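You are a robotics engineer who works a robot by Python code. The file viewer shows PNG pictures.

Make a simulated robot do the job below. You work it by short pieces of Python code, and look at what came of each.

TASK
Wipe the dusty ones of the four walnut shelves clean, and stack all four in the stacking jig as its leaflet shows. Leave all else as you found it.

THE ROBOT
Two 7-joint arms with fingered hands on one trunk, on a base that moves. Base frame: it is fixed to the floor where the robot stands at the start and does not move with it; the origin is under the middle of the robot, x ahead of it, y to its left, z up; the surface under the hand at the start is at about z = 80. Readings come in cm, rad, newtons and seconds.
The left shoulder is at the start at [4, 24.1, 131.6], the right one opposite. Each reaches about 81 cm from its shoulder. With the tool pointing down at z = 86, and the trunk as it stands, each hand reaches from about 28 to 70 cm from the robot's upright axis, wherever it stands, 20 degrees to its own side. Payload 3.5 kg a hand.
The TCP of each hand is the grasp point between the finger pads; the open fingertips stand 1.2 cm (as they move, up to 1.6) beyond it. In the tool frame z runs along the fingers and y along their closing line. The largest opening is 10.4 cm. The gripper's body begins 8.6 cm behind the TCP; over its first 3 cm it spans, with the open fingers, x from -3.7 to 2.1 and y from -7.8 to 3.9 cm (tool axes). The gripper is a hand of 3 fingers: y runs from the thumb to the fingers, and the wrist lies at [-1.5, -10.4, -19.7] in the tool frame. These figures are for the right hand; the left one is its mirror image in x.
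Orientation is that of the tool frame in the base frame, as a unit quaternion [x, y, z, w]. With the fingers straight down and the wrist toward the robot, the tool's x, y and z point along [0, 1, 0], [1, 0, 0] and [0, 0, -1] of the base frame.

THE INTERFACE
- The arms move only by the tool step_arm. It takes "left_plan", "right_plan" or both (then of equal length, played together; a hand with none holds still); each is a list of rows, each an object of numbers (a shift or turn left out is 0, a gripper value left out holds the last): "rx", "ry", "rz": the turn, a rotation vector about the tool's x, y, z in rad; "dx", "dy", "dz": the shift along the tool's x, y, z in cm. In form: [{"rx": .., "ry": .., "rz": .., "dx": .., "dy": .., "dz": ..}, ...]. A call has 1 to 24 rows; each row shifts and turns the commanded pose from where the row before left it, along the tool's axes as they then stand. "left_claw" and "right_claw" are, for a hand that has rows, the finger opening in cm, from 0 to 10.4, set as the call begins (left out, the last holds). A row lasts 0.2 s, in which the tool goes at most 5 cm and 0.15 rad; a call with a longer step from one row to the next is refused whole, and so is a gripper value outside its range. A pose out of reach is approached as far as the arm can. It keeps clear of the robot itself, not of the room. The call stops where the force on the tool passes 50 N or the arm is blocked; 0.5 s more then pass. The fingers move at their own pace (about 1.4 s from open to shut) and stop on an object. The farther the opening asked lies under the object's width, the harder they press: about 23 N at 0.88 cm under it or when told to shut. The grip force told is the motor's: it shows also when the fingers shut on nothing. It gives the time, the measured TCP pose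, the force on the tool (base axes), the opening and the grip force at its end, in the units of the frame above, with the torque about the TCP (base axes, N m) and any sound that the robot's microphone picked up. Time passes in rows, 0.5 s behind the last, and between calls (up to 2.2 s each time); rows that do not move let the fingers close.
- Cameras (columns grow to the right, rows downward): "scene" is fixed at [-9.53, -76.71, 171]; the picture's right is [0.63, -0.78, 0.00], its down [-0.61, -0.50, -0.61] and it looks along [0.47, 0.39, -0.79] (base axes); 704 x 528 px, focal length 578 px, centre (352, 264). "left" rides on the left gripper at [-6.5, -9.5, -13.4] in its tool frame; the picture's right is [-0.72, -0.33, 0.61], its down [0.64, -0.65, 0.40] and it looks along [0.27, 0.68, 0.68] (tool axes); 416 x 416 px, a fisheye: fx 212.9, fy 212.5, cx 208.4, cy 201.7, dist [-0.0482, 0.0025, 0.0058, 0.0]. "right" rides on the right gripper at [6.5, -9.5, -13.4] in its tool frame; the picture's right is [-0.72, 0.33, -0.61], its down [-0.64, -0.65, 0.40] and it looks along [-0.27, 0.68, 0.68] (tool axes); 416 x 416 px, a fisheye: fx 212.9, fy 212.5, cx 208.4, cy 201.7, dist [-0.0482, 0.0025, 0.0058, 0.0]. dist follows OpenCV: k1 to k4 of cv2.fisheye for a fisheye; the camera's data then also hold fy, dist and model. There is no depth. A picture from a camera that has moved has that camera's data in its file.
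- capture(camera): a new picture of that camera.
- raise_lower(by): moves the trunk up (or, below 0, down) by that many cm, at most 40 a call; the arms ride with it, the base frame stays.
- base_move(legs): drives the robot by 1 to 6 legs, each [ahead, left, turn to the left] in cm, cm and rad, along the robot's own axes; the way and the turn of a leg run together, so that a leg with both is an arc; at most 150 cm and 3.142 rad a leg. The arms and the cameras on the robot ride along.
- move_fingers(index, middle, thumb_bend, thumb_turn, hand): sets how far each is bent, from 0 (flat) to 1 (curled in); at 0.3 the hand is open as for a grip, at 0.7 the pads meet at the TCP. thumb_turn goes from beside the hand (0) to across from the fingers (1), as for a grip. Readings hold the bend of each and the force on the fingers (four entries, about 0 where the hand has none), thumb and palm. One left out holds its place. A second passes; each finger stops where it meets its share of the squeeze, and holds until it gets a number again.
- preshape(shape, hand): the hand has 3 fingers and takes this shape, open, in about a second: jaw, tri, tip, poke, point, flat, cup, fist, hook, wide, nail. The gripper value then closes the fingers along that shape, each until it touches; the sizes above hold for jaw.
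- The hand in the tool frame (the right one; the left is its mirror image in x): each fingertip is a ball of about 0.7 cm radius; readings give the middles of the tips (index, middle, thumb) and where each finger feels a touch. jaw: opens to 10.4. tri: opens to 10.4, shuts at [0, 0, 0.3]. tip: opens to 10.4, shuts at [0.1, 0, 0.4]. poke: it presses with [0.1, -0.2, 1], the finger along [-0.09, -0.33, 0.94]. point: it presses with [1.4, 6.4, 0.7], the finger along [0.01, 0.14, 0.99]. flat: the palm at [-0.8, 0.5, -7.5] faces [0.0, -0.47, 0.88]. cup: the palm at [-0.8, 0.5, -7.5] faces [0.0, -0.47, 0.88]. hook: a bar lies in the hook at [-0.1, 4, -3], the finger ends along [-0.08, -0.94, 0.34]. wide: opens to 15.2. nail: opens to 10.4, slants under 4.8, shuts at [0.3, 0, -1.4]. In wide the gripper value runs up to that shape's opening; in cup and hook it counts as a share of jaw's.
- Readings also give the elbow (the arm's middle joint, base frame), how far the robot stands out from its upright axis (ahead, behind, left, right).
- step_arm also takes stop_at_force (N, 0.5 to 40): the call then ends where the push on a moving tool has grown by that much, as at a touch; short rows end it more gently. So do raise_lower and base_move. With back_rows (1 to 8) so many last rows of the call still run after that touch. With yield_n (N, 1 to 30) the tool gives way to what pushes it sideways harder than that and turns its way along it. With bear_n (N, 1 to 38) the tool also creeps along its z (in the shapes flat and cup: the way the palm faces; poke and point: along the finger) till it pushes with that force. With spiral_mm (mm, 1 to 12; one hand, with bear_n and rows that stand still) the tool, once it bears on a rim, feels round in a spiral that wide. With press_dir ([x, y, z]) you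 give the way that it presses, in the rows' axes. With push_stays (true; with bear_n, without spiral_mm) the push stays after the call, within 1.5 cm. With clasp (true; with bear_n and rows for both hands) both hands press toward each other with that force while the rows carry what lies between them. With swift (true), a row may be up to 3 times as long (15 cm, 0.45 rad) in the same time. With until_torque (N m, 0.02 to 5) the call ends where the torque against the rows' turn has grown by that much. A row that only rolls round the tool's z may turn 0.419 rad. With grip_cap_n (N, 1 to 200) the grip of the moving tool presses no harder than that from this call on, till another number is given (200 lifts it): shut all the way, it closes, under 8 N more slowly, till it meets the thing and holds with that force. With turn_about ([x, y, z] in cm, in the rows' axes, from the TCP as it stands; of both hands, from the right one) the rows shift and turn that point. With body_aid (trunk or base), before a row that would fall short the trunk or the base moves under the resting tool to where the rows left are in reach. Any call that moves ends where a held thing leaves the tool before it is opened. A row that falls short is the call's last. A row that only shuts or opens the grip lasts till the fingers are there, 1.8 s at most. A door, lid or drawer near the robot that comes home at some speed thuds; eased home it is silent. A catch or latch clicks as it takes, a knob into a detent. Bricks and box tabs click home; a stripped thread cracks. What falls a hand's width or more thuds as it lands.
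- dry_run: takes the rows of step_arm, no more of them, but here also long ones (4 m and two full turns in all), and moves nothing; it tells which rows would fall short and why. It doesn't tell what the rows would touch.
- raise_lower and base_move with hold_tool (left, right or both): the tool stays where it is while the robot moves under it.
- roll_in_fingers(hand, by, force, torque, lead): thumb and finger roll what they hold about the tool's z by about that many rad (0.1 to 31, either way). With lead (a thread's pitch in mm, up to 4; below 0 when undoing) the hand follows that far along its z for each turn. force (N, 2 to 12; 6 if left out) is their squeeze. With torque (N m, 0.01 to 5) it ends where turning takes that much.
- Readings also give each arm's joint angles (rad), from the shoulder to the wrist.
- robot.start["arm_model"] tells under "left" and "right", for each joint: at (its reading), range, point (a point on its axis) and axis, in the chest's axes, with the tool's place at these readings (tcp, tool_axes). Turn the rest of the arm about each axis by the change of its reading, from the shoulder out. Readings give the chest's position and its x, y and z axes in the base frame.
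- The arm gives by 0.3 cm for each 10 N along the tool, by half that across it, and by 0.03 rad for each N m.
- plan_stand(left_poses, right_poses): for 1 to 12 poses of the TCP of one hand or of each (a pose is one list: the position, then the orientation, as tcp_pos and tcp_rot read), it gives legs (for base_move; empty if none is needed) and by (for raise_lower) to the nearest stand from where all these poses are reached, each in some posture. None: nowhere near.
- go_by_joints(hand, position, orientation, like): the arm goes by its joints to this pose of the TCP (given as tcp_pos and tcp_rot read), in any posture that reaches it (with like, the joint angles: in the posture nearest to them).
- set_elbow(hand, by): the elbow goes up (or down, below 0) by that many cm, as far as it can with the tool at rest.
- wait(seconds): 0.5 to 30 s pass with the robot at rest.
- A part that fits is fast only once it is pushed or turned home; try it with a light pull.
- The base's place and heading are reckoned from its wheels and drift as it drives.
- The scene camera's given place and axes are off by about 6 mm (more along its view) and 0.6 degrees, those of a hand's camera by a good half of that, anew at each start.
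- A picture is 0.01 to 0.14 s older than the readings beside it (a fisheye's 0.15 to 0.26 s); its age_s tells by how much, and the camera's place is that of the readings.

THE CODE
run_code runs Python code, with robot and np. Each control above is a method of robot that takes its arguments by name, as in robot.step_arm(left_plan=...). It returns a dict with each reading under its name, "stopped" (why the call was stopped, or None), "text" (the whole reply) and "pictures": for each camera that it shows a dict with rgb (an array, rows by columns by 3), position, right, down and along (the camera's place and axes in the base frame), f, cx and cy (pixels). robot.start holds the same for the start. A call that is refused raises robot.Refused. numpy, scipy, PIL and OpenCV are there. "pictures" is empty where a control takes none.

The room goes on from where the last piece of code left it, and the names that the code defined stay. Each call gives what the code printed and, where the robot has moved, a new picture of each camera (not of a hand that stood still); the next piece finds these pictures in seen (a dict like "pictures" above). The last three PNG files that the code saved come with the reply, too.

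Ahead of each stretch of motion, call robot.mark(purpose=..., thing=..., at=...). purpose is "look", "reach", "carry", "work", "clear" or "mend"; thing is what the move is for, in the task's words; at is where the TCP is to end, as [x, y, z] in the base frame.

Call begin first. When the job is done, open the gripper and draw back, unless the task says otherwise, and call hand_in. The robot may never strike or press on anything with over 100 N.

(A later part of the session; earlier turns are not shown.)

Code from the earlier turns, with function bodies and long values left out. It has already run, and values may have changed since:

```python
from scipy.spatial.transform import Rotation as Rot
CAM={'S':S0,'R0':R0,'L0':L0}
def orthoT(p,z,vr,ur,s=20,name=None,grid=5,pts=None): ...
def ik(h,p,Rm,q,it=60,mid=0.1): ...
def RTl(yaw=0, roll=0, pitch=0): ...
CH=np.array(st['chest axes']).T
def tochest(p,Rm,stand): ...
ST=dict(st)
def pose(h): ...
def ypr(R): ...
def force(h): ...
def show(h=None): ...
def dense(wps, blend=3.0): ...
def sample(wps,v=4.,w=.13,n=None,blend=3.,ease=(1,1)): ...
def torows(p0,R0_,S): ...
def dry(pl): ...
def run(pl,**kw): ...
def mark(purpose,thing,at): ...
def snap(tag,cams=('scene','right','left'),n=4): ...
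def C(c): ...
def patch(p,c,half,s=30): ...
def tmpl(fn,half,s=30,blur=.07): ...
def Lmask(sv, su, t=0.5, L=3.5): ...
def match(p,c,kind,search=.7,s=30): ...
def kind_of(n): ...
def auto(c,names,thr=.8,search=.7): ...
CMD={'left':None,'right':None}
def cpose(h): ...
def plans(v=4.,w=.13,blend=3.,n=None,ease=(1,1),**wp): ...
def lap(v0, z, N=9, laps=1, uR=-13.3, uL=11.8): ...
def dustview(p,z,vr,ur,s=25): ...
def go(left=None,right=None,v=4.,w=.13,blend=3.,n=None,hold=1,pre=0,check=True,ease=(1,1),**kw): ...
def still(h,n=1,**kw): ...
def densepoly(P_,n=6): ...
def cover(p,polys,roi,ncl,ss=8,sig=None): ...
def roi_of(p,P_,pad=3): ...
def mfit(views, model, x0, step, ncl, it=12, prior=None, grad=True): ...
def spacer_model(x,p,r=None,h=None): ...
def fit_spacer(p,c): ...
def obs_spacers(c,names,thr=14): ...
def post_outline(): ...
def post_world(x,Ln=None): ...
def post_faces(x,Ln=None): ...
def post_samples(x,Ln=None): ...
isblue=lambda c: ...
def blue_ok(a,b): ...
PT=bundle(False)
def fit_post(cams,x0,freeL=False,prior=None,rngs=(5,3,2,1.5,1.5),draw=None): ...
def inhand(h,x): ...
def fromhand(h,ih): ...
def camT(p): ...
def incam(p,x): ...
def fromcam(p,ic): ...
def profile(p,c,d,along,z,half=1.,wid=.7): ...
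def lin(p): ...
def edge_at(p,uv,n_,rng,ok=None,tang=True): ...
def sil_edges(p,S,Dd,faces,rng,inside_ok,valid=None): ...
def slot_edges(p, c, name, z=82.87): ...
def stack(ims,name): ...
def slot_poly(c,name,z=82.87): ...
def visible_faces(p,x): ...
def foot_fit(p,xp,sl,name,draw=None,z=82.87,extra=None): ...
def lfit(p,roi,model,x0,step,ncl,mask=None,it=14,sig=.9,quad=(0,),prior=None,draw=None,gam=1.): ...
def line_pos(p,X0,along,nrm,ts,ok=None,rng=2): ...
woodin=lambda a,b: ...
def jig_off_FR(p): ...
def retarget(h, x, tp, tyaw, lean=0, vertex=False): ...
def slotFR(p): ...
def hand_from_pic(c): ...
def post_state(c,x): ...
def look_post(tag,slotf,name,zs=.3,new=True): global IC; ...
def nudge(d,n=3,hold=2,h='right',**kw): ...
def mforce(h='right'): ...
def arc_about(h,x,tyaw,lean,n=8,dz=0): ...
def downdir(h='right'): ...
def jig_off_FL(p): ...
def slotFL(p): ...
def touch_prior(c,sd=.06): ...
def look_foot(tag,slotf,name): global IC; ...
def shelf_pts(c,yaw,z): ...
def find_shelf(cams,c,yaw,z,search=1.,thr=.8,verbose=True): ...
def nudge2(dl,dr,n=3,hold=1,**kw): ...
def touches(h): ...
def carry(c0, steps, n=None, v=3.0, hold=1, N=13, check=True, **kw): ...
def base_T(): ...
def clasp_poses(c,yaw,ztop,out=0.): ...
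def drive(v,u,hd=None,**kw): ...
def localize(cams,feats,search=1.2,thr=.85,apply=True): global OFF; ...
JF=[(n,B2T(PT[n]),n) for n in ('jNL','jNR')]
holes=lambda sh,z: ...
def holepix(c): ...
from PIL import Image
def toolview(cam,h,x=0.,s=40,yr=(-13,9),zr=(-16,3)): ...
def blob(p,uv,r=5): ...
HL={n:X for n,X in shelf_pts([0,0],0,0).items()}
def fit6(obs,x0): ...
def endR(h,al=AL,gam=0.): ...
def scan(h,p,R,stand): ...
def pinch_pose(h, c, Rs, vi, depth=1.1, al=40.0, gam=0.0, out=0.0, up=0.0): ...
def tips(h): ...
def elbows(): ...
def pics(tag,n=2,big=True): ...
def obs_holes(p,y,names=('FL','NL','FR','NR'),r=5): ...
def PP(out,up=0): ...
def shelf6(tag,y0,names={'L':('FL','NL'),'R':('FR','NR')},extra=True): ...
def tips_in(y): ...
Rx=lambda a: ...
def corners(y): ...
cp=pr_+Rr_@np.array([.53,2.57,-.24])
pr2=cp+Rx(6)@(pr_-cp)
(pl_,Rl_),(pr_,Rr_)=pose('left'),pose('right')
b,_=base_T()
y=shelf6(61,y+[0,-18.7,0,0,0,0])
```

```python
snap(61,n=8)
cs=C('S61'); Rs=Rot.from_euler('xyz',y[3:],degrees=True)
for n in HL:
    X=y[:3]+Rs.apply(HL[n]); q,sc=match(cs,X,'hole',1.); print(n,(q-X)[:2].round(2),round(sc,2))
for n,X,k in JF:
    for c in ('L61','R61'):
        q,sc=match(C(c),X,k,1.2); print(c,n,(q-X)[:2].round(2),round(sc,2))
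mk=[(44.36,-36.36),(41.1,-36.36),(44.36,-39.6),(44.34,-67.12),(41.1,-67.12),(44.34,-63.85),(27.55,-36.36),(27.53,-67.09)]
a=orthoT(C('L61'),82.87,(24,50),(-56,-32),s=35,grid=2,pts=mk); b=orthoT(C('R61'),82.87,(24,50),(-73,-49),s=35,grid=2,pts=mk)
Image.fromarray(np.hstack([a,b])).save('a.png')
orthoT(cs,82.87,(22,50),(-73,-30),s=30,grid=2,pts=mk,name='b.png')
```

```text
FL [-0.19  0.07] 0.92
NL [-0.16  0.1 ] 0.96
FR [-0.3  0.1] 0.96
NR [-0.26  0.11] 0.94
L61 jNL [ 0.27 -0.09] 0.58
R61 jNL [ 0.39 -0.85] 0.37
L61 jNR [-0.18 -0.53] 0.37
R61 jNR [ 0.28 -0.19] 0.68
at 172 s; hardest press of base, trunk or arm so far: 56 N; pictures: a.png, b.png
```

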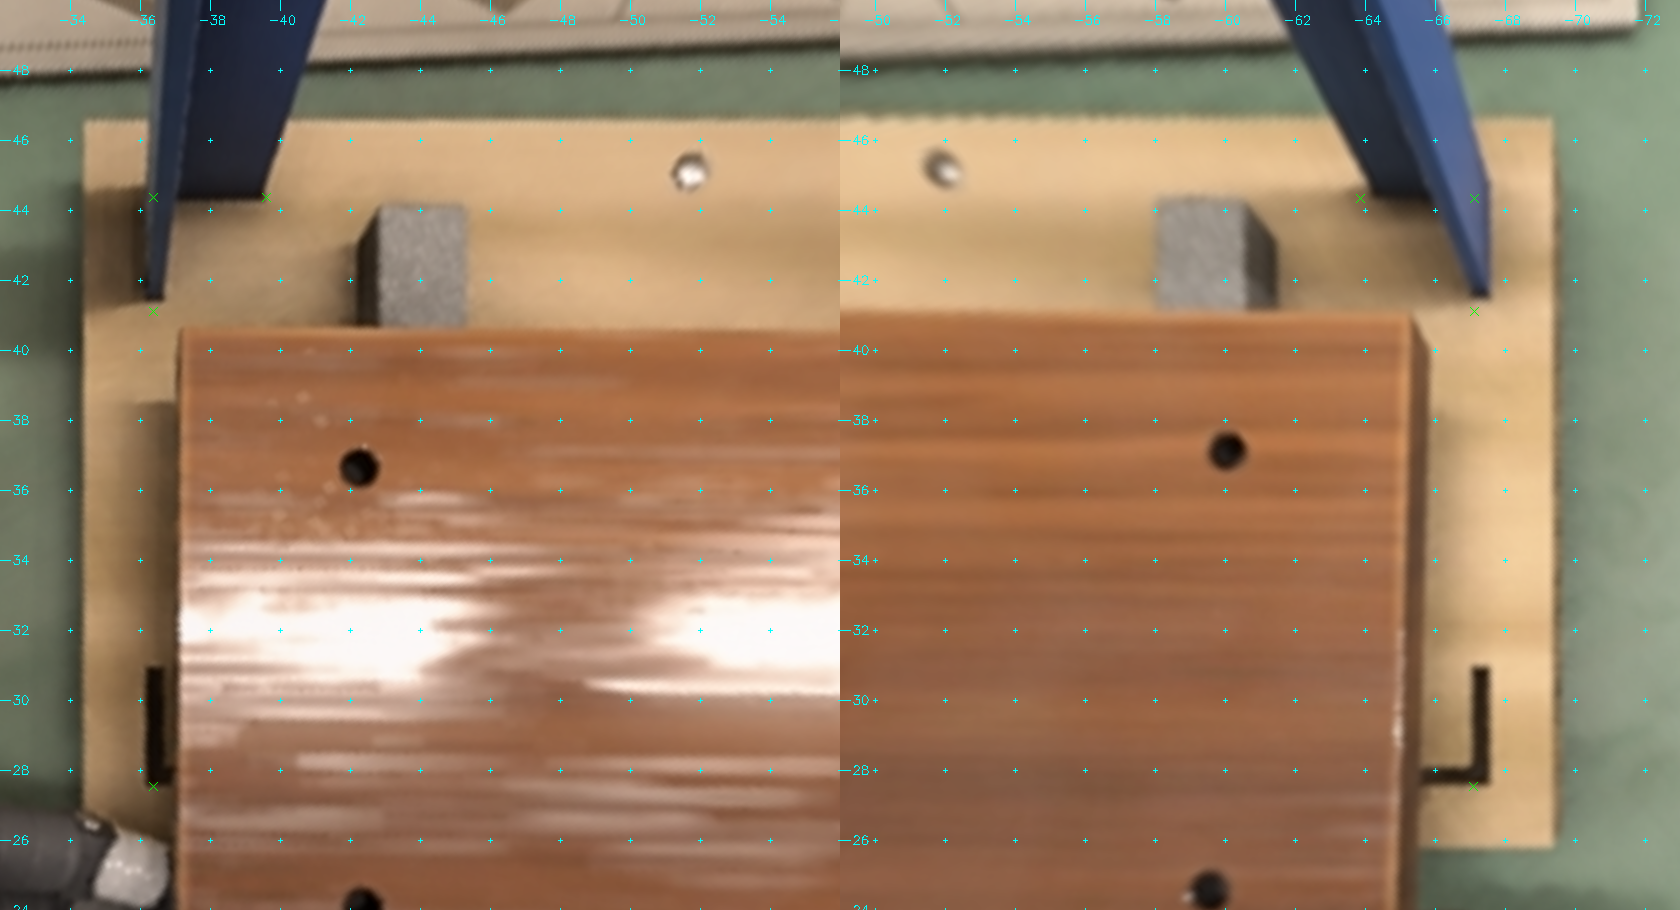

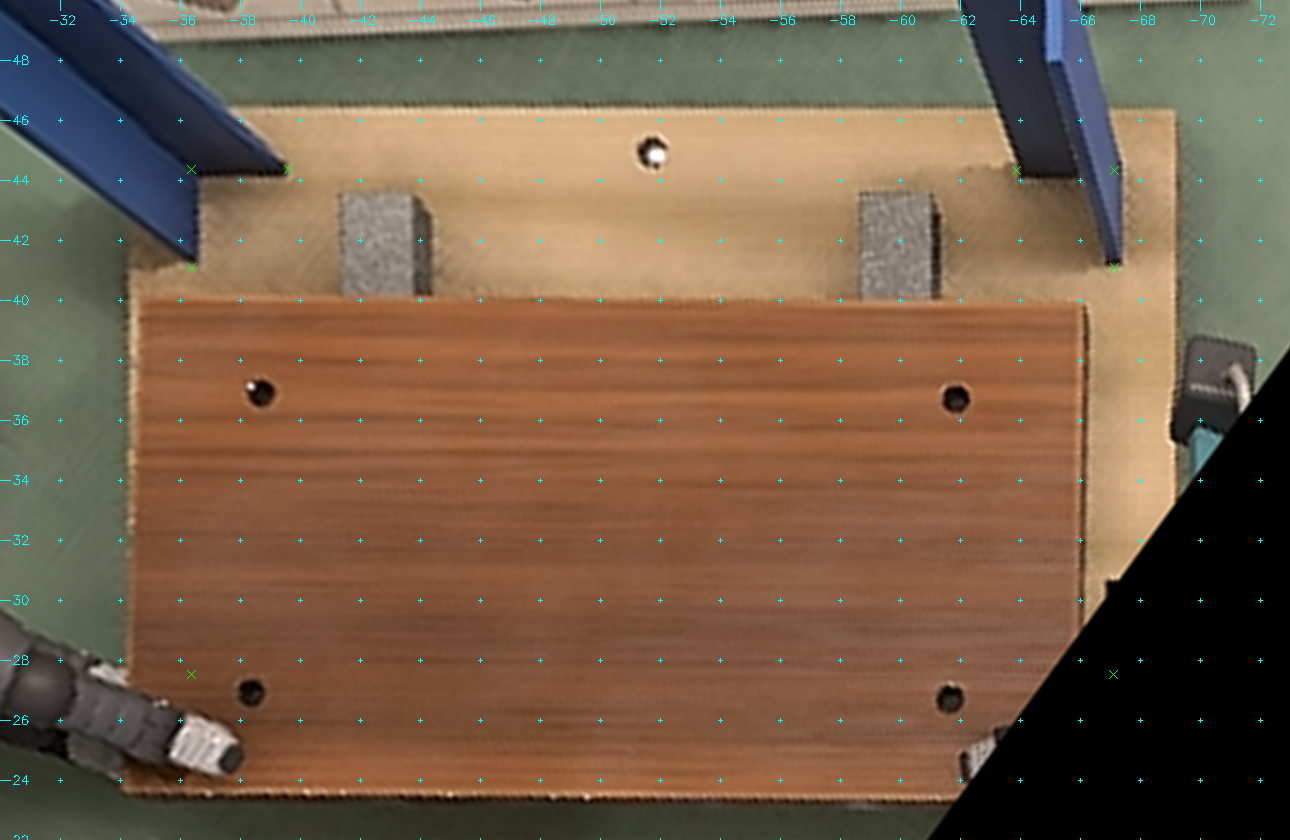

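```python
CMD['left']=CMD['right']=None
(pl_,Rl_),(pr_,Rr_)=pose('left'),pose('right')
dl=np.array([5.25,.1,0]); dr=np.array([5.5,.1,0])
mark('carry','shelf 1',pr_+dr+[0,0,-2.4])
r=go(left=[(pl_+dl+[0,0,-.75],Rl_,.5),(pl_+dl+[0,0,-2.],Rl_)],right=[(pr_+dr+[0,0,-1.15],Rr_,.5),(pr_+dr+[0,0,-2.35],Rr_)],n=10,hold=2,stop_at_force=10)
show(); print(ST['right_bend'],ST['right_fingertips'],ST['left_fingertips']); pics(62,4)
y=shelf6(62,np.array([36.2,-51.8,86.15,0,0,0])); tips_in(y); corners(y)
print(find_shelf(['S62'],[35.95,-51.73],0,86.15))
```

```text
left [ 29.93 -38.48  85.44] ypr [ 71.4  -0.9 -54.1] F [-0.3  3.4  1.3] Tq [-0.46, 0.32, 0.13] open 1.81 grip 23.4 ff [15.0, 10.1, 0.0, 0.1, 25.4, 0.0]
    q [0.618, 0.209, -0.613, 1.189, 0.764, -1.517, 1.696] elbow [  5.8 -17.1 108.1]
right [ 29.2 -64.8  86.6] ypr [-95.4  -1.3 -57.2] F [-2.1 -5.1  1.1] Tq [0.02, 0.07, -0.04] open 1.99 grip 8.0 ff [7.9, 4.3, 0.1, 0.0, 4.9, 0.1]
    q [0.429, 0.482, -0.449, 1.436, 0.911, -1.48, 1.984] elbow [  0.3 -83.1 107.4]
    stopped: None t 175.0 ['left_touch: [[-0.8, 1.86, -1.45], [0.89, 0.88, 0.09], [0.03, -1.43, 0.49]]', 'right_touch: [[0.46, 2.41, -0.64], [-1.13, 4.63, -0.42], [-0.18, -0.21, 0.57]]']
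[0.52, 0.56, 0.73, 1.0] [[0.49, 2.64, 0.74], [-1.18, 2.7, 0.3], [-0.21, -0.77, 0.42]] [[-0.65, 1.25, 0.33], [0.84, 1.17, 0.41], [0.02, -1.67, 0.22]]
[ 36.29 -51.63  86.22  -0.48   0.16   0.33] [-0.4 -0.4  0.7  0.2  0.   0.5  0.3 -0.2]
left [[-5.49, 13.43, -1.88], [-6.94, 13.8, -1.88], [-6.7, 12.1, 0.53]]
right [[-6.81, -13.95, -2.39], [-8.51, -14.19, -2.17], [-7.29, -12.34, 0.68]]
  NL [ 28.2  -36.7   84.52]  FL [ 44.2  -36.6   84.47]  NR [ 28.37 -66.69  84.77]  FR [ 44.37 -66.6   84.72]
   S62 FL [ 40.77 -40.5 ] 0.96
   S62 NL [ 31.18 -40.48] 0.96
   S62 FR [ 40.71 -62.49] 0.93
   S62 NR [ 31.11 -62.46] 0.94
shelf [ 35.94 -51.48  -0.17] res 0.01
[ 35.94144131 -51.48341732  -0.16619563]
at 175 s; hardest press of base, trunk or arm so far: 56 N; pictures: scene, right, left, s.png, h.png
```

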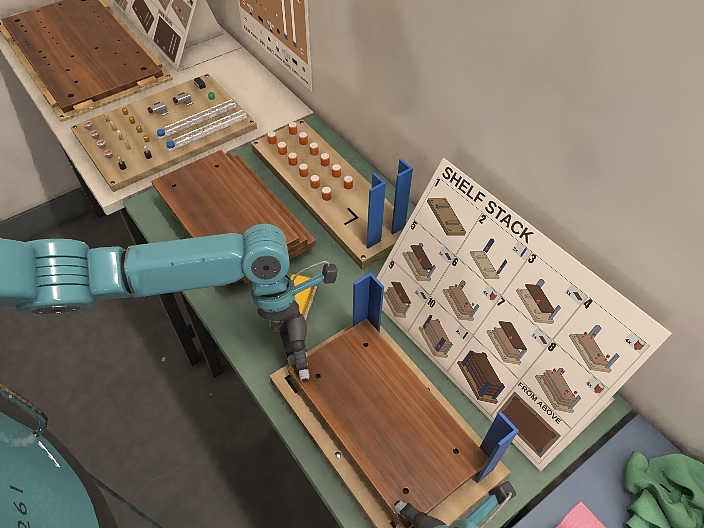

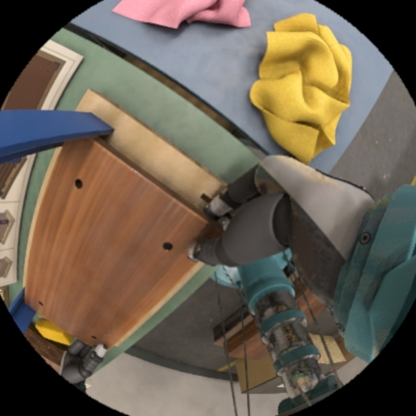

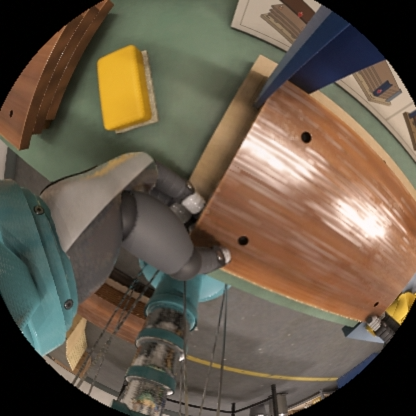

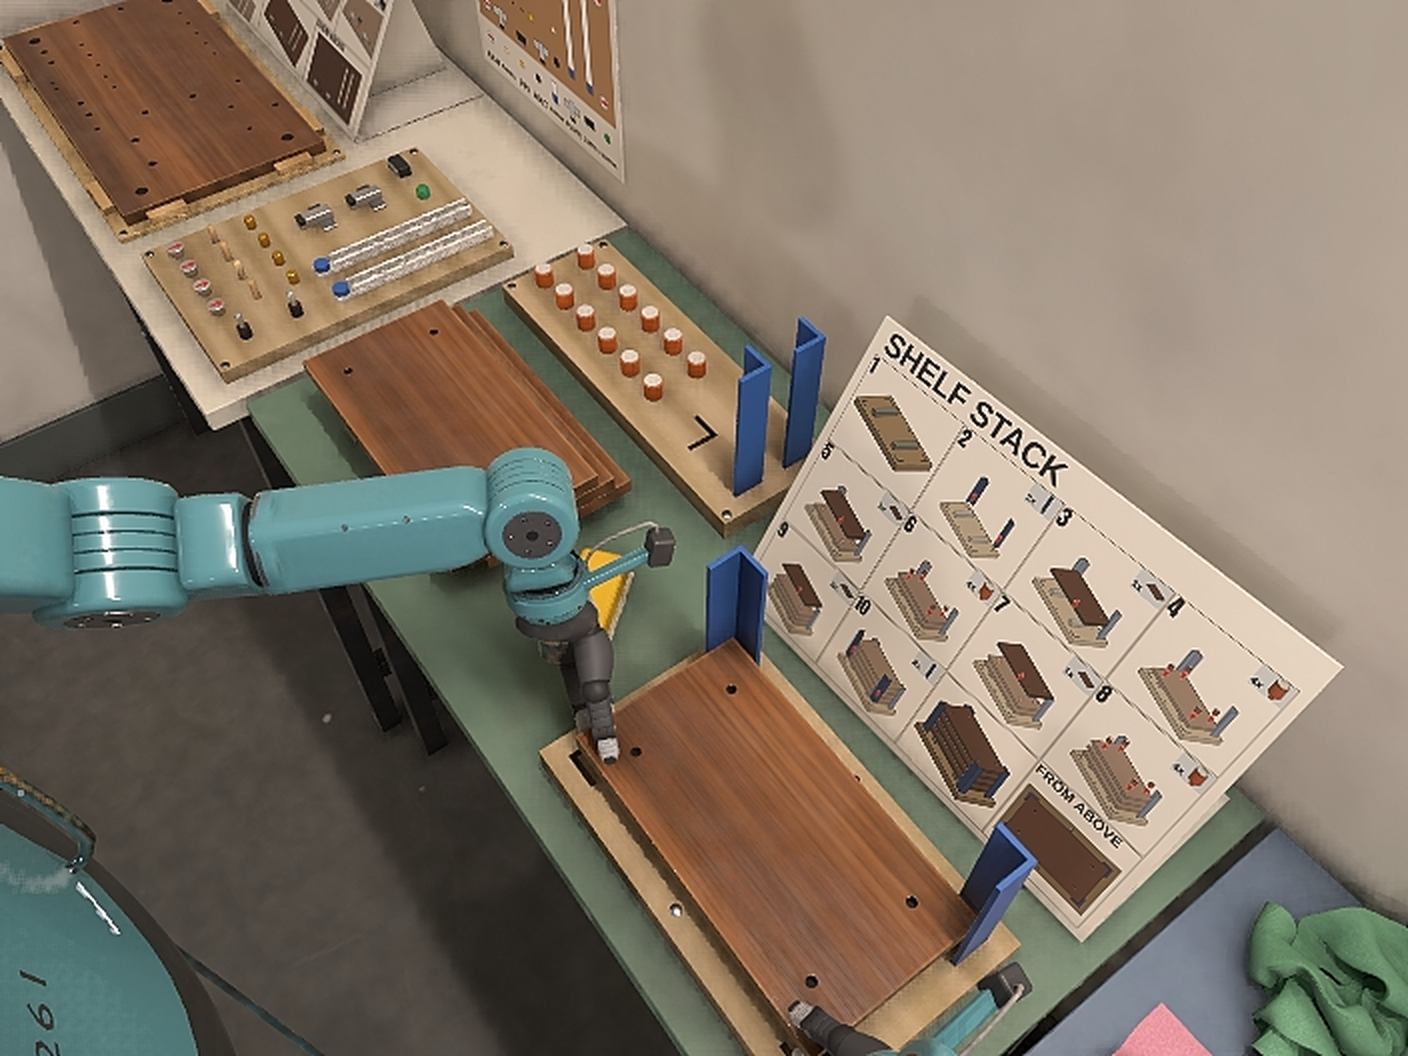

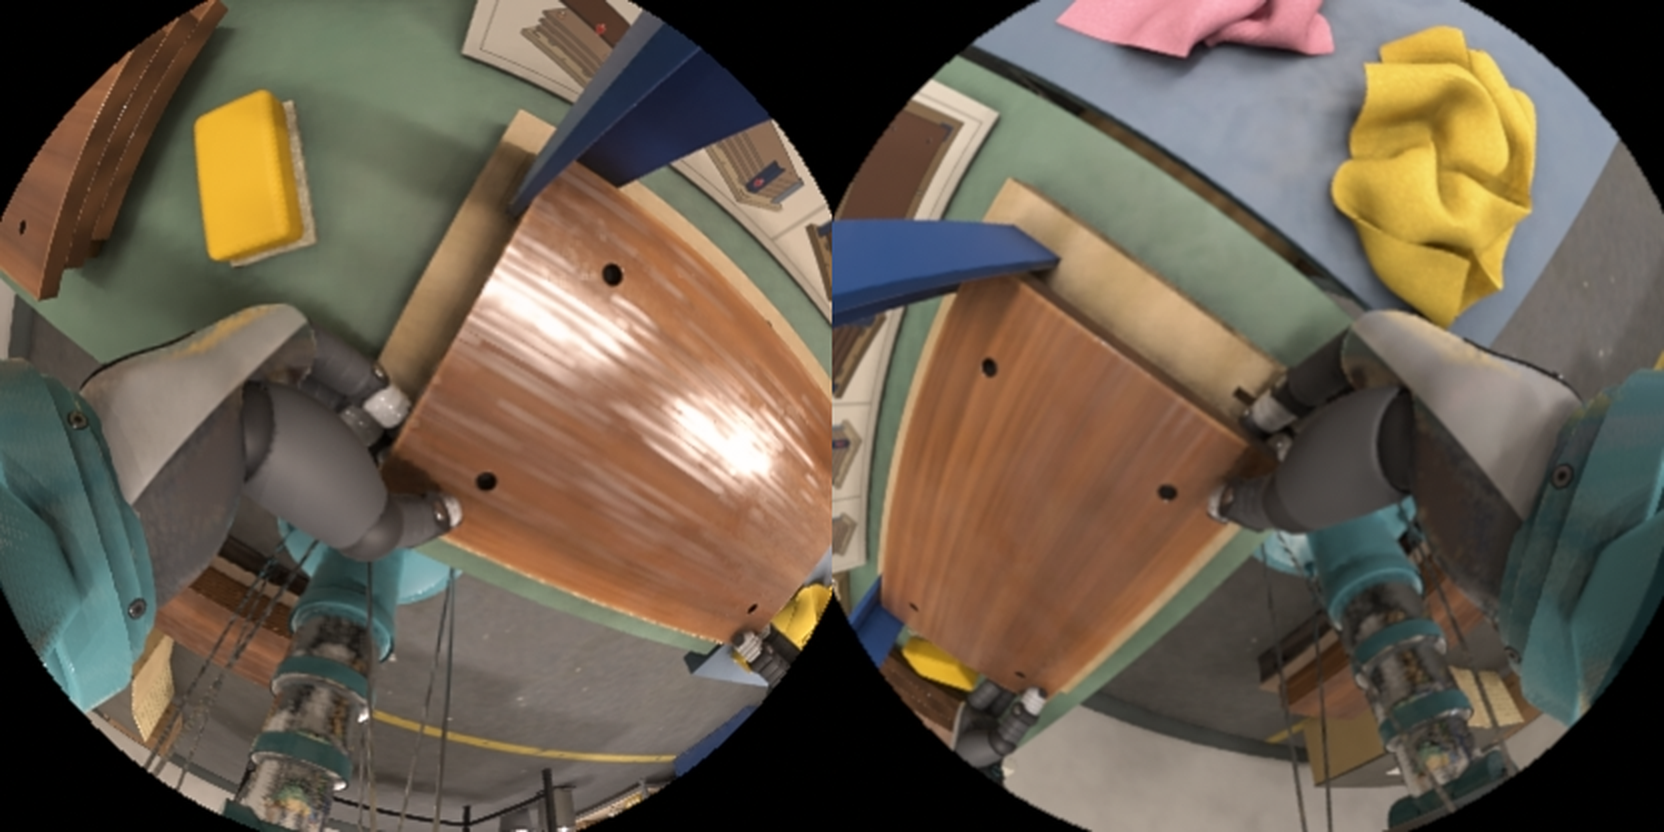

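```python
mark('carry','shelf 1',pose('right')[0]+[0,-.2,0])
nudge2([0,-.28,0],[0,-.28,0],n=2,hold=0)
mark('clear','shelf 1',pose('right')[0]+[0,-2.6,.2])
CMD['left']=CMD['right']=None
(pl_,Rl_),(pr_,Rr_)=pose('left'),pose('right')
r=go(left=[(pl_+[0,2.6,.1],Rl_)],right=[(pr_+[0,-2.6,0.],Rr_)],n=4,pre=3,hold=1,check=False,left_claw=2.7,right_claw=4.0)
show(); snap(63,n=4); print(find_shelf(['S63'],[35.95,-51.73],0,86.15)); y=shelf6(63,y); corners(y); tips_in(y)
```

```text
left [ 29.81 -36.2   85.36] ypr [ 71.4  -0.7 -53.4] F [-0.5 -0.2  0.8] Tq [0.03, 0.01, -0.02] open 2.83 grip 0.0 ff [0.0, 0.3, 0.0, 0.1, 0.4, 0.0]
    q [0.609, 0.25, -0.599, 1.206, 0.771, -1.532, 1.676] elbow [  5.4 -16.3 107.9]
right [ 29.6  -66.88  87.33] ypr [-95.3  -0.9 -57.7] F [ 0.7  5.6 20.5] Tq [-0.15, 0.26, -0.04] open 4.99 grip 0.1 ff [0.0, 19.8, 0.1, 0.0, 0.0, 0.0]
    q [0.431, 0.52, -0.417, 1.426, 0.951, -1.487, 1.937] elbow [ 1.000e-01 -8.420e+01  1.081e+02]
    stopped: None t 179.6 ['left_touch: [-, -, [-0.01, -1.53, 0.69]]', 'right_touch: [-, [-0.8, 5.08, 0.43], -]']
   S63 FL [ 40.78 -40.62] 0.97
   S63 NL [ 31.17 -40.73] 0.96
   S63 FR [ 40.98 -62.62] 0.95
   S63 NR [ 31.39 -62.7 ] 0.95
shelf [ 36.08 -51.67   0.55] res 0.02
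[ 36.08042256 -51.66831292   0.54774597]
[ 36.21 -51.75  86.3   -0.49  -0.09   0.98] [-0.3 -0.5  0.3  0.2 -0.2  0.2  0.6 -0.2]
  NL [ 27.96 -36.9   84.56]  FL [ 43.96 -36.63  84.59]  NR [ 28.47 -66.89  84.82]  FR [ 44.47 -66.62  84.85]
left [[-5.28, 16.21, -2.36], [-6.76, 16.71, -2.31], [-6.61, 14.3, 0.78]]
right [[-6.4, -16.13, -1.59], [-8.31, -16.89, -2.98], [-6.63, -13.25, 3.11]]
at 183 s; hardest press of base, trunk or arm so far: 56 N; pictures: scene, right, left
```

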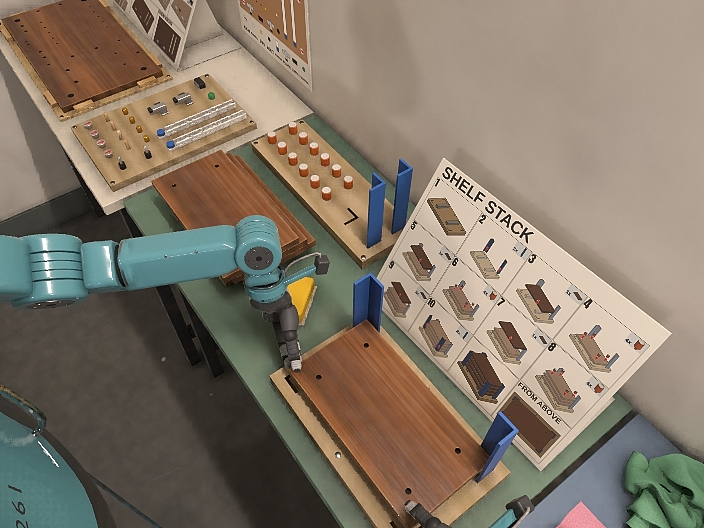

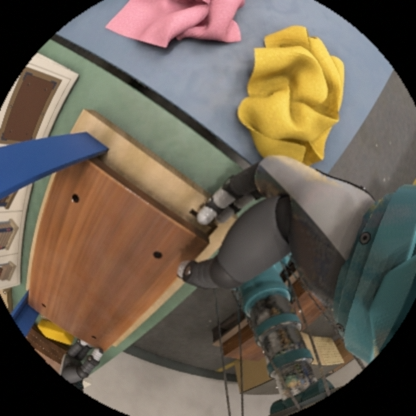

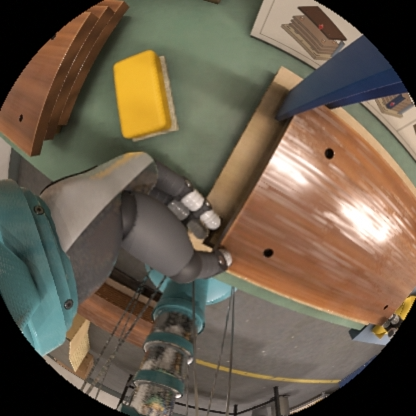

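```python
print(ST['right_bend'],ST['right_fingertips'])
CMD['left']=CMD['right']=None
(pl_,Rl_),(pr_,Rr_)=pose('left'),pose('right')
mark('clear','shelf 1',pr_+[0,-1.2,6])
r=go(left=[(pl_+[0,1.3,1.2],Rl_,1.),(pl_+[0,3,7],Rl_)],right=[(pr_+[0,-.8,1.],Rr_,1.),(pr_+[0,-1.2,5.5],Rr_)],n=4,hold=0,check=False,ease=(1,0))
show(); print(ST['right_bend'],ST['right_fingertips']); snap(64,n=4); SH1=find_shelf(['S64'],[35.95,-51.73],0,86.15)
```

```text
[0.55, 0.42, 0.53, 1.0] [[0.64, 2.67, 0.42], [-1.15, 4.38, 0.35], [0.01, -2.82, 0.36]]
left [ 29.79 -33.16  92.45] ypr [ 71.4  -0.6 -53.3] F [0.9 0.2 0.6] Tq [0.0, 0.01, -0.01] open 2.7 grip 0.1 ff [0.1, 0.0, 0.0, 0.1, 0.0, 0.1]
    q [0.625, 0.347, -0.524, 1.436, 0.845, -1.735, 1.744] elbow [  5.5 -13.2 108.8]
right [ 29.19 -68.48  91.94] ypr [-95.2  -1.2 -57.3] F [ 0.1 -0.4  0.3] Tq [0.02, -0.02, -0.03] open 4.16 grip 0.2 ff [0.0, 0.0, 0.0, 0.0, 0.0, 0.0]
    q [0.443, 0.581, -0.368, 1.553, 1.002, -1.607, 2.0] elbow [  0.2 -85.8 109.1]
    stopped: None t 184.9 []
[0.55, 0.54, 0.54, 1.0] [[0.64, 2.67, 0.42], [-1.13, 2.81, 0.47], [0.01, -2.82, 0.36]]
   S64 FL [ 40.78 -40.62] 0.97
   S64 NL [ 31.17 -40.73] 0.97
   S64 FR [ 40.98 -62.62] 0.95
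   S64 NR [ 31.39 -62.7 ] 0.96
shelf [ 36.08 -51.67   0.55] res 0.02
at 185 s; hardest press of base, trunk or arm so far: 56 N; pictures: scene, right, left
```

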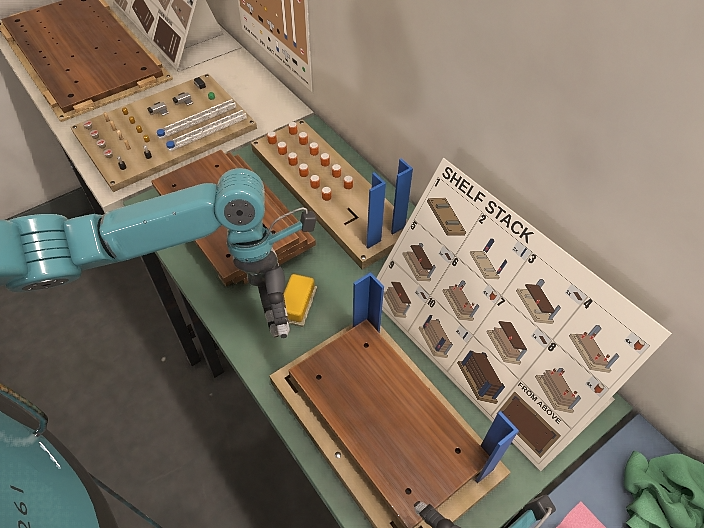

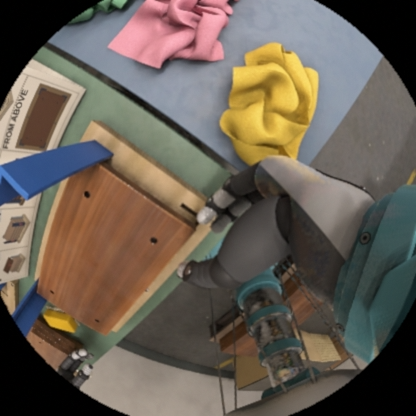

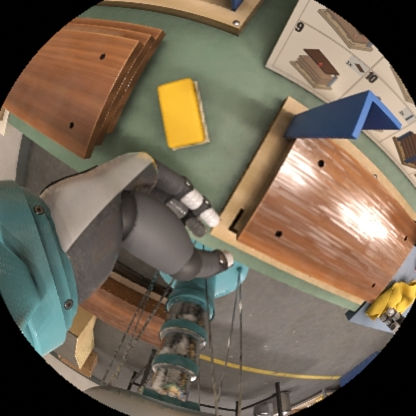

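```python
def seg(a,b,r0,r1=None,n=5):
    r1=r0 if r1 is None else r1
    return [np.r_[np.array(a)*(1-t)+np.array(b)*t,r0*(1-t)+r1*t] for t in np.linspace(0,1,n)]
def hand_spheres(w=2.,h='right'):
    y=w/2+.7; d=y-1.5; S=[]
    for x0,x1 in ((1.1,.6),(-1.5,-1.1)):
        M=(x0,3.2,-7.3);P=((x0+x1)/2,3.2+.72*d,-3.0);D=(x1,2.5+.93*d,-.6);T=(x1,y,.4)
        S+=seg(M,P,1.15,1.0)+seg(P,D,.95,.8,3)+seg(D,T,.8,.75,3)
    S+=seg((.7,-2.5,-8.6),(.5,-3.-.65*d,-5.3),1.75,1.5,4)+seg((.3,-3.-.65*d,-5.3),(0,-2.4-.87*d,-1.7),1.15,.9,4)+seg((0,-2.4-.87*d,-1.7),(0,-y,.3),.85,.75,3)
    for x in (-1.4,.8): S+=seg((x,-5,-12),(x,2.6,-8),1.45,1.4,7)
    for a in np.linspace(0,2*np.pi,10,endpoint=False):
        o=2.6*(np.cos(a)*np.array([1,0,0])+np.sin(a)*np.array([0,.86,-.51]))
        S+=seg(np.array([-1.5,-6.6,-13.6])+o,np.array([-1.5,-8.6,-16.8])+o,1.3,1.3,3)
    S+=[np.array([-1.5,-10.4,-19.7,5.8])]
    S+=seg((2,-8,-15),(6.7,-10,-14),.8,.8,4)+[np.array([6.75,-10.1,-14.,1.9])]
    S=np.array(S)
    if h=='left': S[:,0]*=-1
    return S
def postbox(v,u,sv,su,z0,z1,L=3.33,t=.5):
    # outer corner v,u ; legs run toward sv,su
    mk=lambda a,b:(np.minimum(a,b),np.maximum(a,b))
    return [mk(np.array([v,u,z0]),np.array([v+sv*L,u+su*t,z1])),mk(np.array([v,u,z0]),np.array([v+sv*t,u+su*L,z1]))]
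OB={'FL':postbox(44.62,-36.1,-1,-1,82,98.6),'FR':postbox(44.62,-67.38,-1,1,82,98.6),'C':postbox(58.6,-22.45,-1,1,82,98.5),'D':postbox(64.78,-22.45,-1,1,82,98.5)}
def clear(p,R,w=2.,h='right',extra=None):
    S=hand_spheres(w,h); X=S[:,:3]@R.T+p; r=S[:,3]
    if extra is not None: X=np.vstack([X,extra[:,:3]]); r=np.r_[r,extra[:,3]]
    o={}
    for n,bs in OB.items():
        o[n]=min((np.linalg.norm(np.maximum(0,np.maximum(a-X,X-b)),axis=1)-r).min() for a,b in bs)
    m=X[:,1]<-28+r
    vb=49.3+(X[:,2]-80.2)*.55; dl=np.where(m&(X[:,2]<108+r),(vb-X[:,0])*.87-r,99); o['leaf']=dl.min()
    o['wall']=(71.3-X[:,0]-r).min()
    k=min(o,key=o.get); return round(float(o[k]),2),k
def spR(yaw,lean=0.,pitch=0.):
    # lean>0: the top of the hand leans toward its +x side
    return RTl(yaw,-lean,pitch)
print((spR(0,12)@[0,0,-1]).round(2),(spR(0,0)@[1,0,0]).round(2))
H1=shelf_pts(SH1[:2],SH1[2],86.15)
for n,yaws in (('FR',(35,40,45,50,55)),('FL',(-55,-45,-35,-25,-15))):
    for lean in ((0,8,12,16) if n=='FR' else (0,-6,-10,-14)):
        print(n,lean,[(yw,clear(H1[n]+[0,0,1.75]+spR(yw,lean)@[.25,0,0],spR(yw,lean),2.8)[0]) for yw in yaws])
```

```text
[0.   0.21 0.98] [0. 1. 0.]
FR 0 [(35, 0.46), (40, 0.56), (45, 0.67), (50, 0.48), (55, 0.28)]
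FR 8 [(35, 1.35), (40, 1.55), (45, 1.74), (50, 1.94), (55, 1.72)]
FR 12 [(35, 1.33), (40, 1.53), (45, 1.73), (50, 1.93), (55, 2.13)]
FR 16 [(35, 1.32), (40, 1.52), (45, 1.72), (50, 1.92), (55, 2.12)]
FL 0 [(-55, 0.1), (-45, 0.51), (-35, 0.52), (-25, 0.05), (-15, -0.43)]
FL -6 [(-55, 0.98), (-45, 1.41), (-35, 1.26), (-25, 0.88), (-15, 0.32)]
FL -10 [(-55, 1.44), (-45, 1.62), (-35, 1.24), (-25, 0.9), (-15, 0.47)]
FL -14 [(-55, 1.81), (-45, 1.61), (-35, 1.23), (-25, 0.88), (-15, 0.49)]
at 185 s; hardest press of base, trunk or arm so far: 56 N; pictures: none, as the robot has not moved
```

```python
def best_q(h,p,R,stand,seeds=None):
    pc,Rc=tochest(p,R,stand); best=None
    for s in (seeds or [[0.3,.5,-.4,1.5,.3,-1.,0.],[0.8,.3,-.3,1.,0,-.8,0],[-.3,1.0,0,1.6,0.5,-1,0]]):
        q,e,mg,P_=ik(h,pc,Rc,s)
        if e<.01 and (best is None or mg>best[1]): best=(q,mg,(CH@P_[3])+[1.9,0,131.6+stand[3]])
    return best
tg={'F0':((62.3,15,84.1),35,0),'N0':((56.7,15,84.1),35,0),'F5':((62.3,-6.4,84.1),15,0),'FR':(H1['FR']+[0,0,1.4],48,8),'FL':(H1['FL']+[0,0,1.4],-42,-7),'NL':(H1['NL']+[0,0,1.4],15,0),'NR':(H1['NR']+[0,0,1.4],0,0),
    'FR3':(H1['FR']+[0,0,11],48,8),'FL3':(H1['FL']+[0,0,11],-42,-7),'NL3':(H1['NL']+[0,0,11],15,0)}
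for st in [(0,-2,15,0),(0,-2,15,-6),(-3,-2,22,-5),(0,-5,25,0),(-2,2,15,-4)]:
    print(st)
    for n,(p,yw,ln) in tg.items():
        b=best_q('right',np.array(p),spR(yw,ln),st)
        print('   ',n,None if b is None else (b[0].round(2).tolist(),round(b[1],2),b[2].round(0).tolist()))
```

```text
(0, -2, 15, 0)
    F0 None
    N0 ([0.92, -0.18, -0.89, 0.52, 0.34, -0.67, 0.38], np.float64(0.22), [27.0, -16.0, 114.0])
    F5 ([0.61, 0.2, -0.44, 1.09, 0.17, -0.92, 0.36], np.float64(0.6), [22.0, -29.0, 107.0])
    FR ([-0.21, 1.01, 0.51, 0.72, 1.76, -1.24, -1.84], np.float64(0.68), [2.0, -50.0, 116.0])
    FL ([-0.38, 0.25, 0.47, 2.09, 0.05, -1.21, 0.8], np.float64(0.43), [-6.0, -33.0, 104.0])
    NL ([-0.73, 0.26, 0.72, 2.1, 0.96, -0.98, -0.53], np.float64(0.41), [-15.0, -34.0, 110.0])
    NR ([-0.6, 0.54, 1.04, 1.4, 1.29, -1.03, -0.84], np.float64(0.55), [-10.0, -42.0, 111.0])
    FR3 ([-0.45, 1.01, 0.89, 1.06, 1.64, -1.4, -1.56], np.float64(0.61), [-1.0, -51.0, 118.0])
    FL3 ([-0.29, 0.28, 0.6, 2.33, 0.15, -1.57, 0.7], np.float64(0.18), [-3.0, -34.0, 104.0])
    NL3 ([-0.65, 0.24, 0.97, 2.35, 1.03, -1.36, -0.43], np.float64(0.16), [-14.0, -34.0, 109.0])
(0, -2, 15, -6)
    F0 None
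    N0 ([0.91, -0.06, -0.9, 0.88, 0.34, -0.94, 0.44], np.float64(0.34), [28.0, -20.0, 107.0])
    F5 ([0.62, 0.25, -0.45, 1.3, 0.21, -1.12, 0.39], np.float64(0.65), [22.0, -30.0, 102.0])
    FR ([-0.41, 1.01, 0.76, 0.97, 1.69, -1.32, -1.65], np.float64(0.69), [-1.0, -51.0, 112.0])
    FL ([-0.34, 0.26, 0.55, 2.25, 0.12, -1.42, 0.74], np.float64(0.26), [-5.0, -33.0, 98.0])
    NL ([-0.67, 0.22, 0.89, 2.27, 0.99, -1.24, -0.49], np.float64(0.25), [-14.0, -33.0, 103.0])
    NR ([-0.57, 0.52, 1.21, 1.56, 1.2, -1.25, -0.75], np.float64(0.59), [-10.0, -41.0, 105.0])
    FR3 ([-0.5, 1.04, 1.05, 1.17, 1.61, -1.52, -1.44], np.float64(0.49), [-2.0, -51.0, 114.0])
    FL3 ([-0.49, 0.73, 0.62, 2.44, 0.44, -1.65, 1.14], np.float64(0.08), [-5.0, -45.0, 106.0])
    NL3 ([-0.68, 0.36, 1.12, 2.45, 1.16, -1.47, -0.27], np.float64(0.06), [-13.0, -37.0, 104.0])
(-3, -2, 22, -5)
    F0 None
    N0 ([0.87, 0.04, -0.76, 0.89, 0.32, -0.93, 0.39], np.float64(0.44), [27.0, -23.0, 107.0])
    F5 ([0.59, 0.34, -0.35, 1.27, 0.24, -1.08, 0.38], np.float64(0.75), [21.0, -33.0, 103.0])
    FR ([-0.45, 0.99, 0.89, 0.8, 1.67, -1.35, -1.74], np.float64(0.66), [-2.0, -51.0, 113.0])
    FL ([-0.41, 0.27, 0.66, 2.19, 0.15, -1.36, 0.78], np.float64(0.32), [-7.0, -34.0, 100.0])
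    NL ([-0.67, 0.15, 0.99, 2.2, 1.01, -1.22, -0.54], np.float64(0.32), [-15.0, -31.0, 104.0])
    NR ([-0.6, 0.48, 1.31, 1.46, 1.22, -1.22, -0.8], np.float64(0.55), [-11.0, -41.0, 106.0])
    FR3 ([-0.56, 0.99, 1.21, 1.05, 1.55, -1.55, -1.52], np.float64(0.46), [-3.0, -51.0, 114.0])
    FL3 ([-0.47, 0.55, 0.77, 2.39, 0.38, -1.65, 0.96], np.float64(0.13), [-7.0, -41.0, 104.0])
    NL3 ([-0.68, 0.28, 1.21, 2.39, 1.15, -1.47, -0.33], np.float64(0.13), [-14.0, -35.0, 105.0])
(0, -5, 25, 0)
    F0 None
    N0 ([0.8, -0.0, -0.78, 0.8, 0.2, -0.82, 0.51], np.float64(0.4), [26.0, -22.0, 111.0])
    F5 ([0.46, 0.31, -0.34, 1.28, 0.13, -1.0, 0.47], np.float64(0.71), [18.0, -32.0, 106.0])
    FR ([-0.55, 0.77, 1.01, 0.96, 1.6, -1.3, -1.76], np.float64(0.6), [-6.0, -47.0, 114.0])
    FL ([-0.59, 0.19, 0.56, 2.19, 0.04, -1.17, 0.95], np.float64(0.33), [-12.0, -31.0, 107.0])
    NL ([-0.83, 0.02, 0.86, 2.17, 0.99, -0.97, -0.61], np.float64(0.33), [-18.0, -27.0, 111.0])
    NR ([-0.66, 0.31, 1.29, 1.49, 1.26, -1.11, -0.9], np.float64(0.49), [-14.0, -36.0, 110.0])
    FR3 ([-0.63, 0.76, 1.27, 1.24, 1.51, -1.51, -1.52], np.float64(0.5), [-8.0, -47.0, 115.0])
    FL3 ([-0.48, 0.18, 0.76, 2.45, 0.17, -1.53, 0.77], np.float64(0.06), [-9.0, -31.0, 105.0])
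    NL3 ([-0.72, -0.01, 1.16, 2.43, 1.07, -1.36, -0.51], np.float64(0.09), [-16.0, -26.0, 109.0])
(-2, 2, 15, -4)
    F0 None
    N0 ([0.86, -0.0, -0.82, 0.87, 0.37, -0.88, 0.32], np.float64(0.4), [27.0, -22.0, 108.0])
    F5 ([0.63, 0.29, -0.4, 1.18, 0.28, -1.02, 0.28], np.float64(0.69), [22.0, -32.0, 104.0])
    FR None
    FL ([-0.32, 0.34, 0.59, 2.07, 0.19, -1.31, 0.7], np.float64(0.44), [-4.0, -36.0, 101.0])
    NL ([-0.63, 0.32, 0.9, 2.07, 1.05, -1.19, -0.57], np.float64(0.44), [-12.0, -36.0, 105.0])
    NR ([-0.53, 0.67, 1.13, 1.27, 1.29, -1.15, -0.87], np.float64(0.62), [-7.0, -45.0, 109.0])
    FR3 ([-0.29, 1.23, 0.71, 0.72, 1.76, -1.46, -1.7], np.float64(0.55), [3.0, -53.0, 119.0])
    FL3 ([-0.39, 0.62, 0.67, 2.27, 0.41, -1.57, 0.91], np.float64(0.24), [-4.0, -43.0, 105.0])
    NL3 ([-0.64, 0.42, 1.1, 2.26, 1.17, -1.43, -0.38], np.float64(0.25), [-12.0, -39.0, 106.0])
at 185 s; hardest press of base, trunk or arm so far: 56 N; pictures: none, as the robot has not moved
```

```python
def hR(h,yaw,lean=8.,pitch=0.):
    s=1 if h=='right' else -1
    return RTl(s*yaw,-s*lean,pitch)
GP={'right':np.array([-.25,.13,.37]),'left':np.array([.25,.13,.37])}   # grip point of a spacer in the tool frame
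def sp_pose(h,X,yaw,lean=8.):
    R=hR(h,yaw,lean); return np.array(X,float)-R@GP[h],R
def path_clear(SS,w=3.):
    for h,S in SS.items():
        c=[clear(p,R,w,h) for p,R in S]; i=int(np.argmin([x[0] for x in c])); print(h,'min clearance',c[i],'row',i,S[i][0].round(1))
    if len(SS)==2:
        d=[]
        for (p,R),(p2,R2) in zip(SS['left'],SS['right']):
            A=hand_spheres(w,'left'); B=hand_spheres(w,'right'); XA=A[:,:3]@R.T+p; XB=B[:,:3]@R2.T+p2
            d.append((np.linalg.norm(XA[:,None]-XB[None],axis=2)-A[:,3:]-B[:,3]).min())
        print('hand-hand',round(min(d),2))
def drive_clear(v,u,poses=None,w=3.):
    b,_=base_T(); d=np.r_[np.array([v,u])-b,0]; poses=poses or {h:pose(h) for h in ('left','right')}
    path_clear({h:[(p+d*t,R) for t in np.linspace(0,1,30)] for h,(p,R) in poses.items()},w)
b,_=base_T(); print(b,{k:np.round(v,2).tolist() for k,v in PT.items() if k[0] in 'NF'})
TP={h:(np.r_[b,0]+[44,s*10,96.5],hR(h,30)) for h,s in (('left',1),('right',-1))}
CMD['left']=CMD['right']=None
pl,SS=plans(4,.14,3,None,(1,1),left=[TP['left']],right=[TP['right']]); print(len(pl['left_plan']),dry(pl)); path_clear(SS)
drive_clear(0,0,TP)
path_clear({'left':[sp_pose('left',[56.7,6.43,84],30)],'right':[sp_pose('right',[56.7,-6.4,84],30)]},3.2)
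path_clear({'left':[sp_pose('left',[62.3,6.43,84],30)],'right':[sp_pose('right',[62.3,-6.4,84],30)]},3.2)
for n,h,X in (('N2','left',(56.7,6.4,84)),('F0','left',(62.3,15,84)),('F3','right',(62.3,2.15,84)),('F5','right',(62.3,-6.4,84))):
    for st in ((0,0,0,-6),(1,2,0,-8)):
        bq=best_q(h,*sp_pose(h,X,30),st); print(n,st,None if bq is None else (bq[0].round(2).tolist(),bq[2].round(0).tolist()))
print(CAM.keys())
```

```text
[-16.02408036 -46.17867763] {'N0': [58.68, 0.22, 84.74], 'N1': [57.58, -3.92, 84.75], 'N2': [56.51, -8.06, 84.75], 'N3': [55.42, -12.21, 84.75], 'N4': [54.32, -16.35, 84.75], 'N5': [53.25, -20.49, 84.75], 'F1': [63.0, -5.35, 84.76], 'F2': [61.9, -9.49, 84.76], 'F3': [60.8, -13.64, 84.76], 'F4': [59.71, -17.77, 84.76], 'F5': [58.65, -21.88, 84.76]}
19 every row is in reach
left fingertips at the last pose, as now bent (base frame): [[18.5, -43.7, 96.2], [19.7, -42.5, 96.4], [16.0, -40.4, 96.3]]
right fingertips at the last pose, as now bent (base frame): [[15.0, -60.0, 96.0], [15.6, -61.6, 96.3], [9.9, -62.0, 96.2]]
left min clearance (6.41, 'FL') row 9 [ 28.8 -34.8  94.6]
right min clearance (6.46, 'FR') row 8 [ 28.6 -62.6  94.1]
hand-hand 9.82
left min clearance (7.85, 'FL') row 3 [ 29.6 -31.4  96.5]
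right min clearance (2.2, 'FL') row 13 [ 35.2 -35.5  96.5]
hand-hand 10.85
left min clearance (10.16, 'wall') row 0 [56.4  6.2 84.3]
right min clearance (8.67, 'C') row 0 [56.4 -6.2 84.3]
hand-hand 3.3
left min clearance (4.56, 'wall') row 0 [62.   6.2 84.3]
right min clearance (4.56, 'wall') row 0 [62.  -6.2 84.3]
hand-hand 3.3
N2 (0, 0, 0, -6) ([0.73, 0.16, -0.79, 1.29, 0.33, -1.07, 0.17], [24.0, 27.0, 103.0])
N2 (1, 2, 0, -8) ([0.75, 0.15, -0.83, 1.36, 0.31, -1.15, 0.23], [25.0, 26.0, 101.0])
F0 (0, 0, 0, -6) ([0.8, 0.19, -0.59, 1.04, 0.48, -0.97, -0.18], [26.0, 28.0, 105.0])
F0 (1, 2, 0, -8) ([0.8, 0.2, -0.65, 1.15, 0.46, -1.04, -0.07], [26.0, 28.0, 103.0])
F3 (0, 0, 0, -6) ([1.05, -0.19, -0.93, 0.53, 0.43, -0.78, 0.16], [29.0, -16.0, 111.0])
F3 (1, 2, 0, -8) ([0.97, -0.05, -0.92, 0.86, 0.4, -0.95, 0.2], [29.0, -20.0, 107.0])
F5 (0, 0, 0, -6) ([0.91, 0.06, -0.8, 0.9, 0.43, -0.91, 0.05], [28.0, -24.0, 107.0])
F5 (1, 2, 0, -8) ([0.86, 0.14, -0.76, 1.09, 0.44, -1.02, 0.05], [27.0, -26.0, 104.0])
dict_keys(['S', 'R0', 'L0', 'S1', 'R1', 'L1', 'R2', 'S3', 'R3', 'L3', 'S4', 'R4', 'L4', 'S5', 'R5', 'L5', 'S6', 'R6', 'L6', 'S7', 'R7', 'L7', 'R8', 'S9', 'R9', 'L9', 'R10', 'S10', 'R11', 'S11', 'R12', 'S12', 'R13', 'S13', 'R14', 'S14', 'R15', 'S15', 'R16', 'S16', 'R17', 'S17', 'R18', 'S18', 'R19', 'S19', 'L19', 'R20', 'R21', 'R22', 'R23', 'R23_0', 'R23_1', 'R23_2', 'R24', 'R25', 'R26', 'R27', 'R28', 'R29', 'R30', 'R31', 'R32', 'R33', 'R34', 'R35', 'R36', 'R37', 'S37', 'R38', 'R39', 'S39', 'R40', 'S40', 'R41', 'R42', 'R43', 'R44', 'S45', 'R45', 'L45', 'S46', 'R46', 'L46', 'S47', 'R47', 'L47', 'S48', 'R48', 'L48', 'R49', 'L49', 'R50', 'L50', 'R51', 'L51', 'S52', 'R52', 'L52', 'S53', 'R53', 'L53', 'S54', 'R54', 'L54', 'S55', 'R55', 'L55', 'S56', 'R56', 'L56', 'S57', 'R57', 'L57', 'S58',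 'R58', 'L58', 'S59', 'R59', 'L59', 'S60', 'R60', 'L60', 'S61', 'R61', 'L61', 'S62', 'R62', 'L62', 'S63', 'R63', 'L63', 'S64', 'R64', 'L64'])
at 185 s; hardest press of base, trunk or arm so far: 56 N; pictures: scene
```

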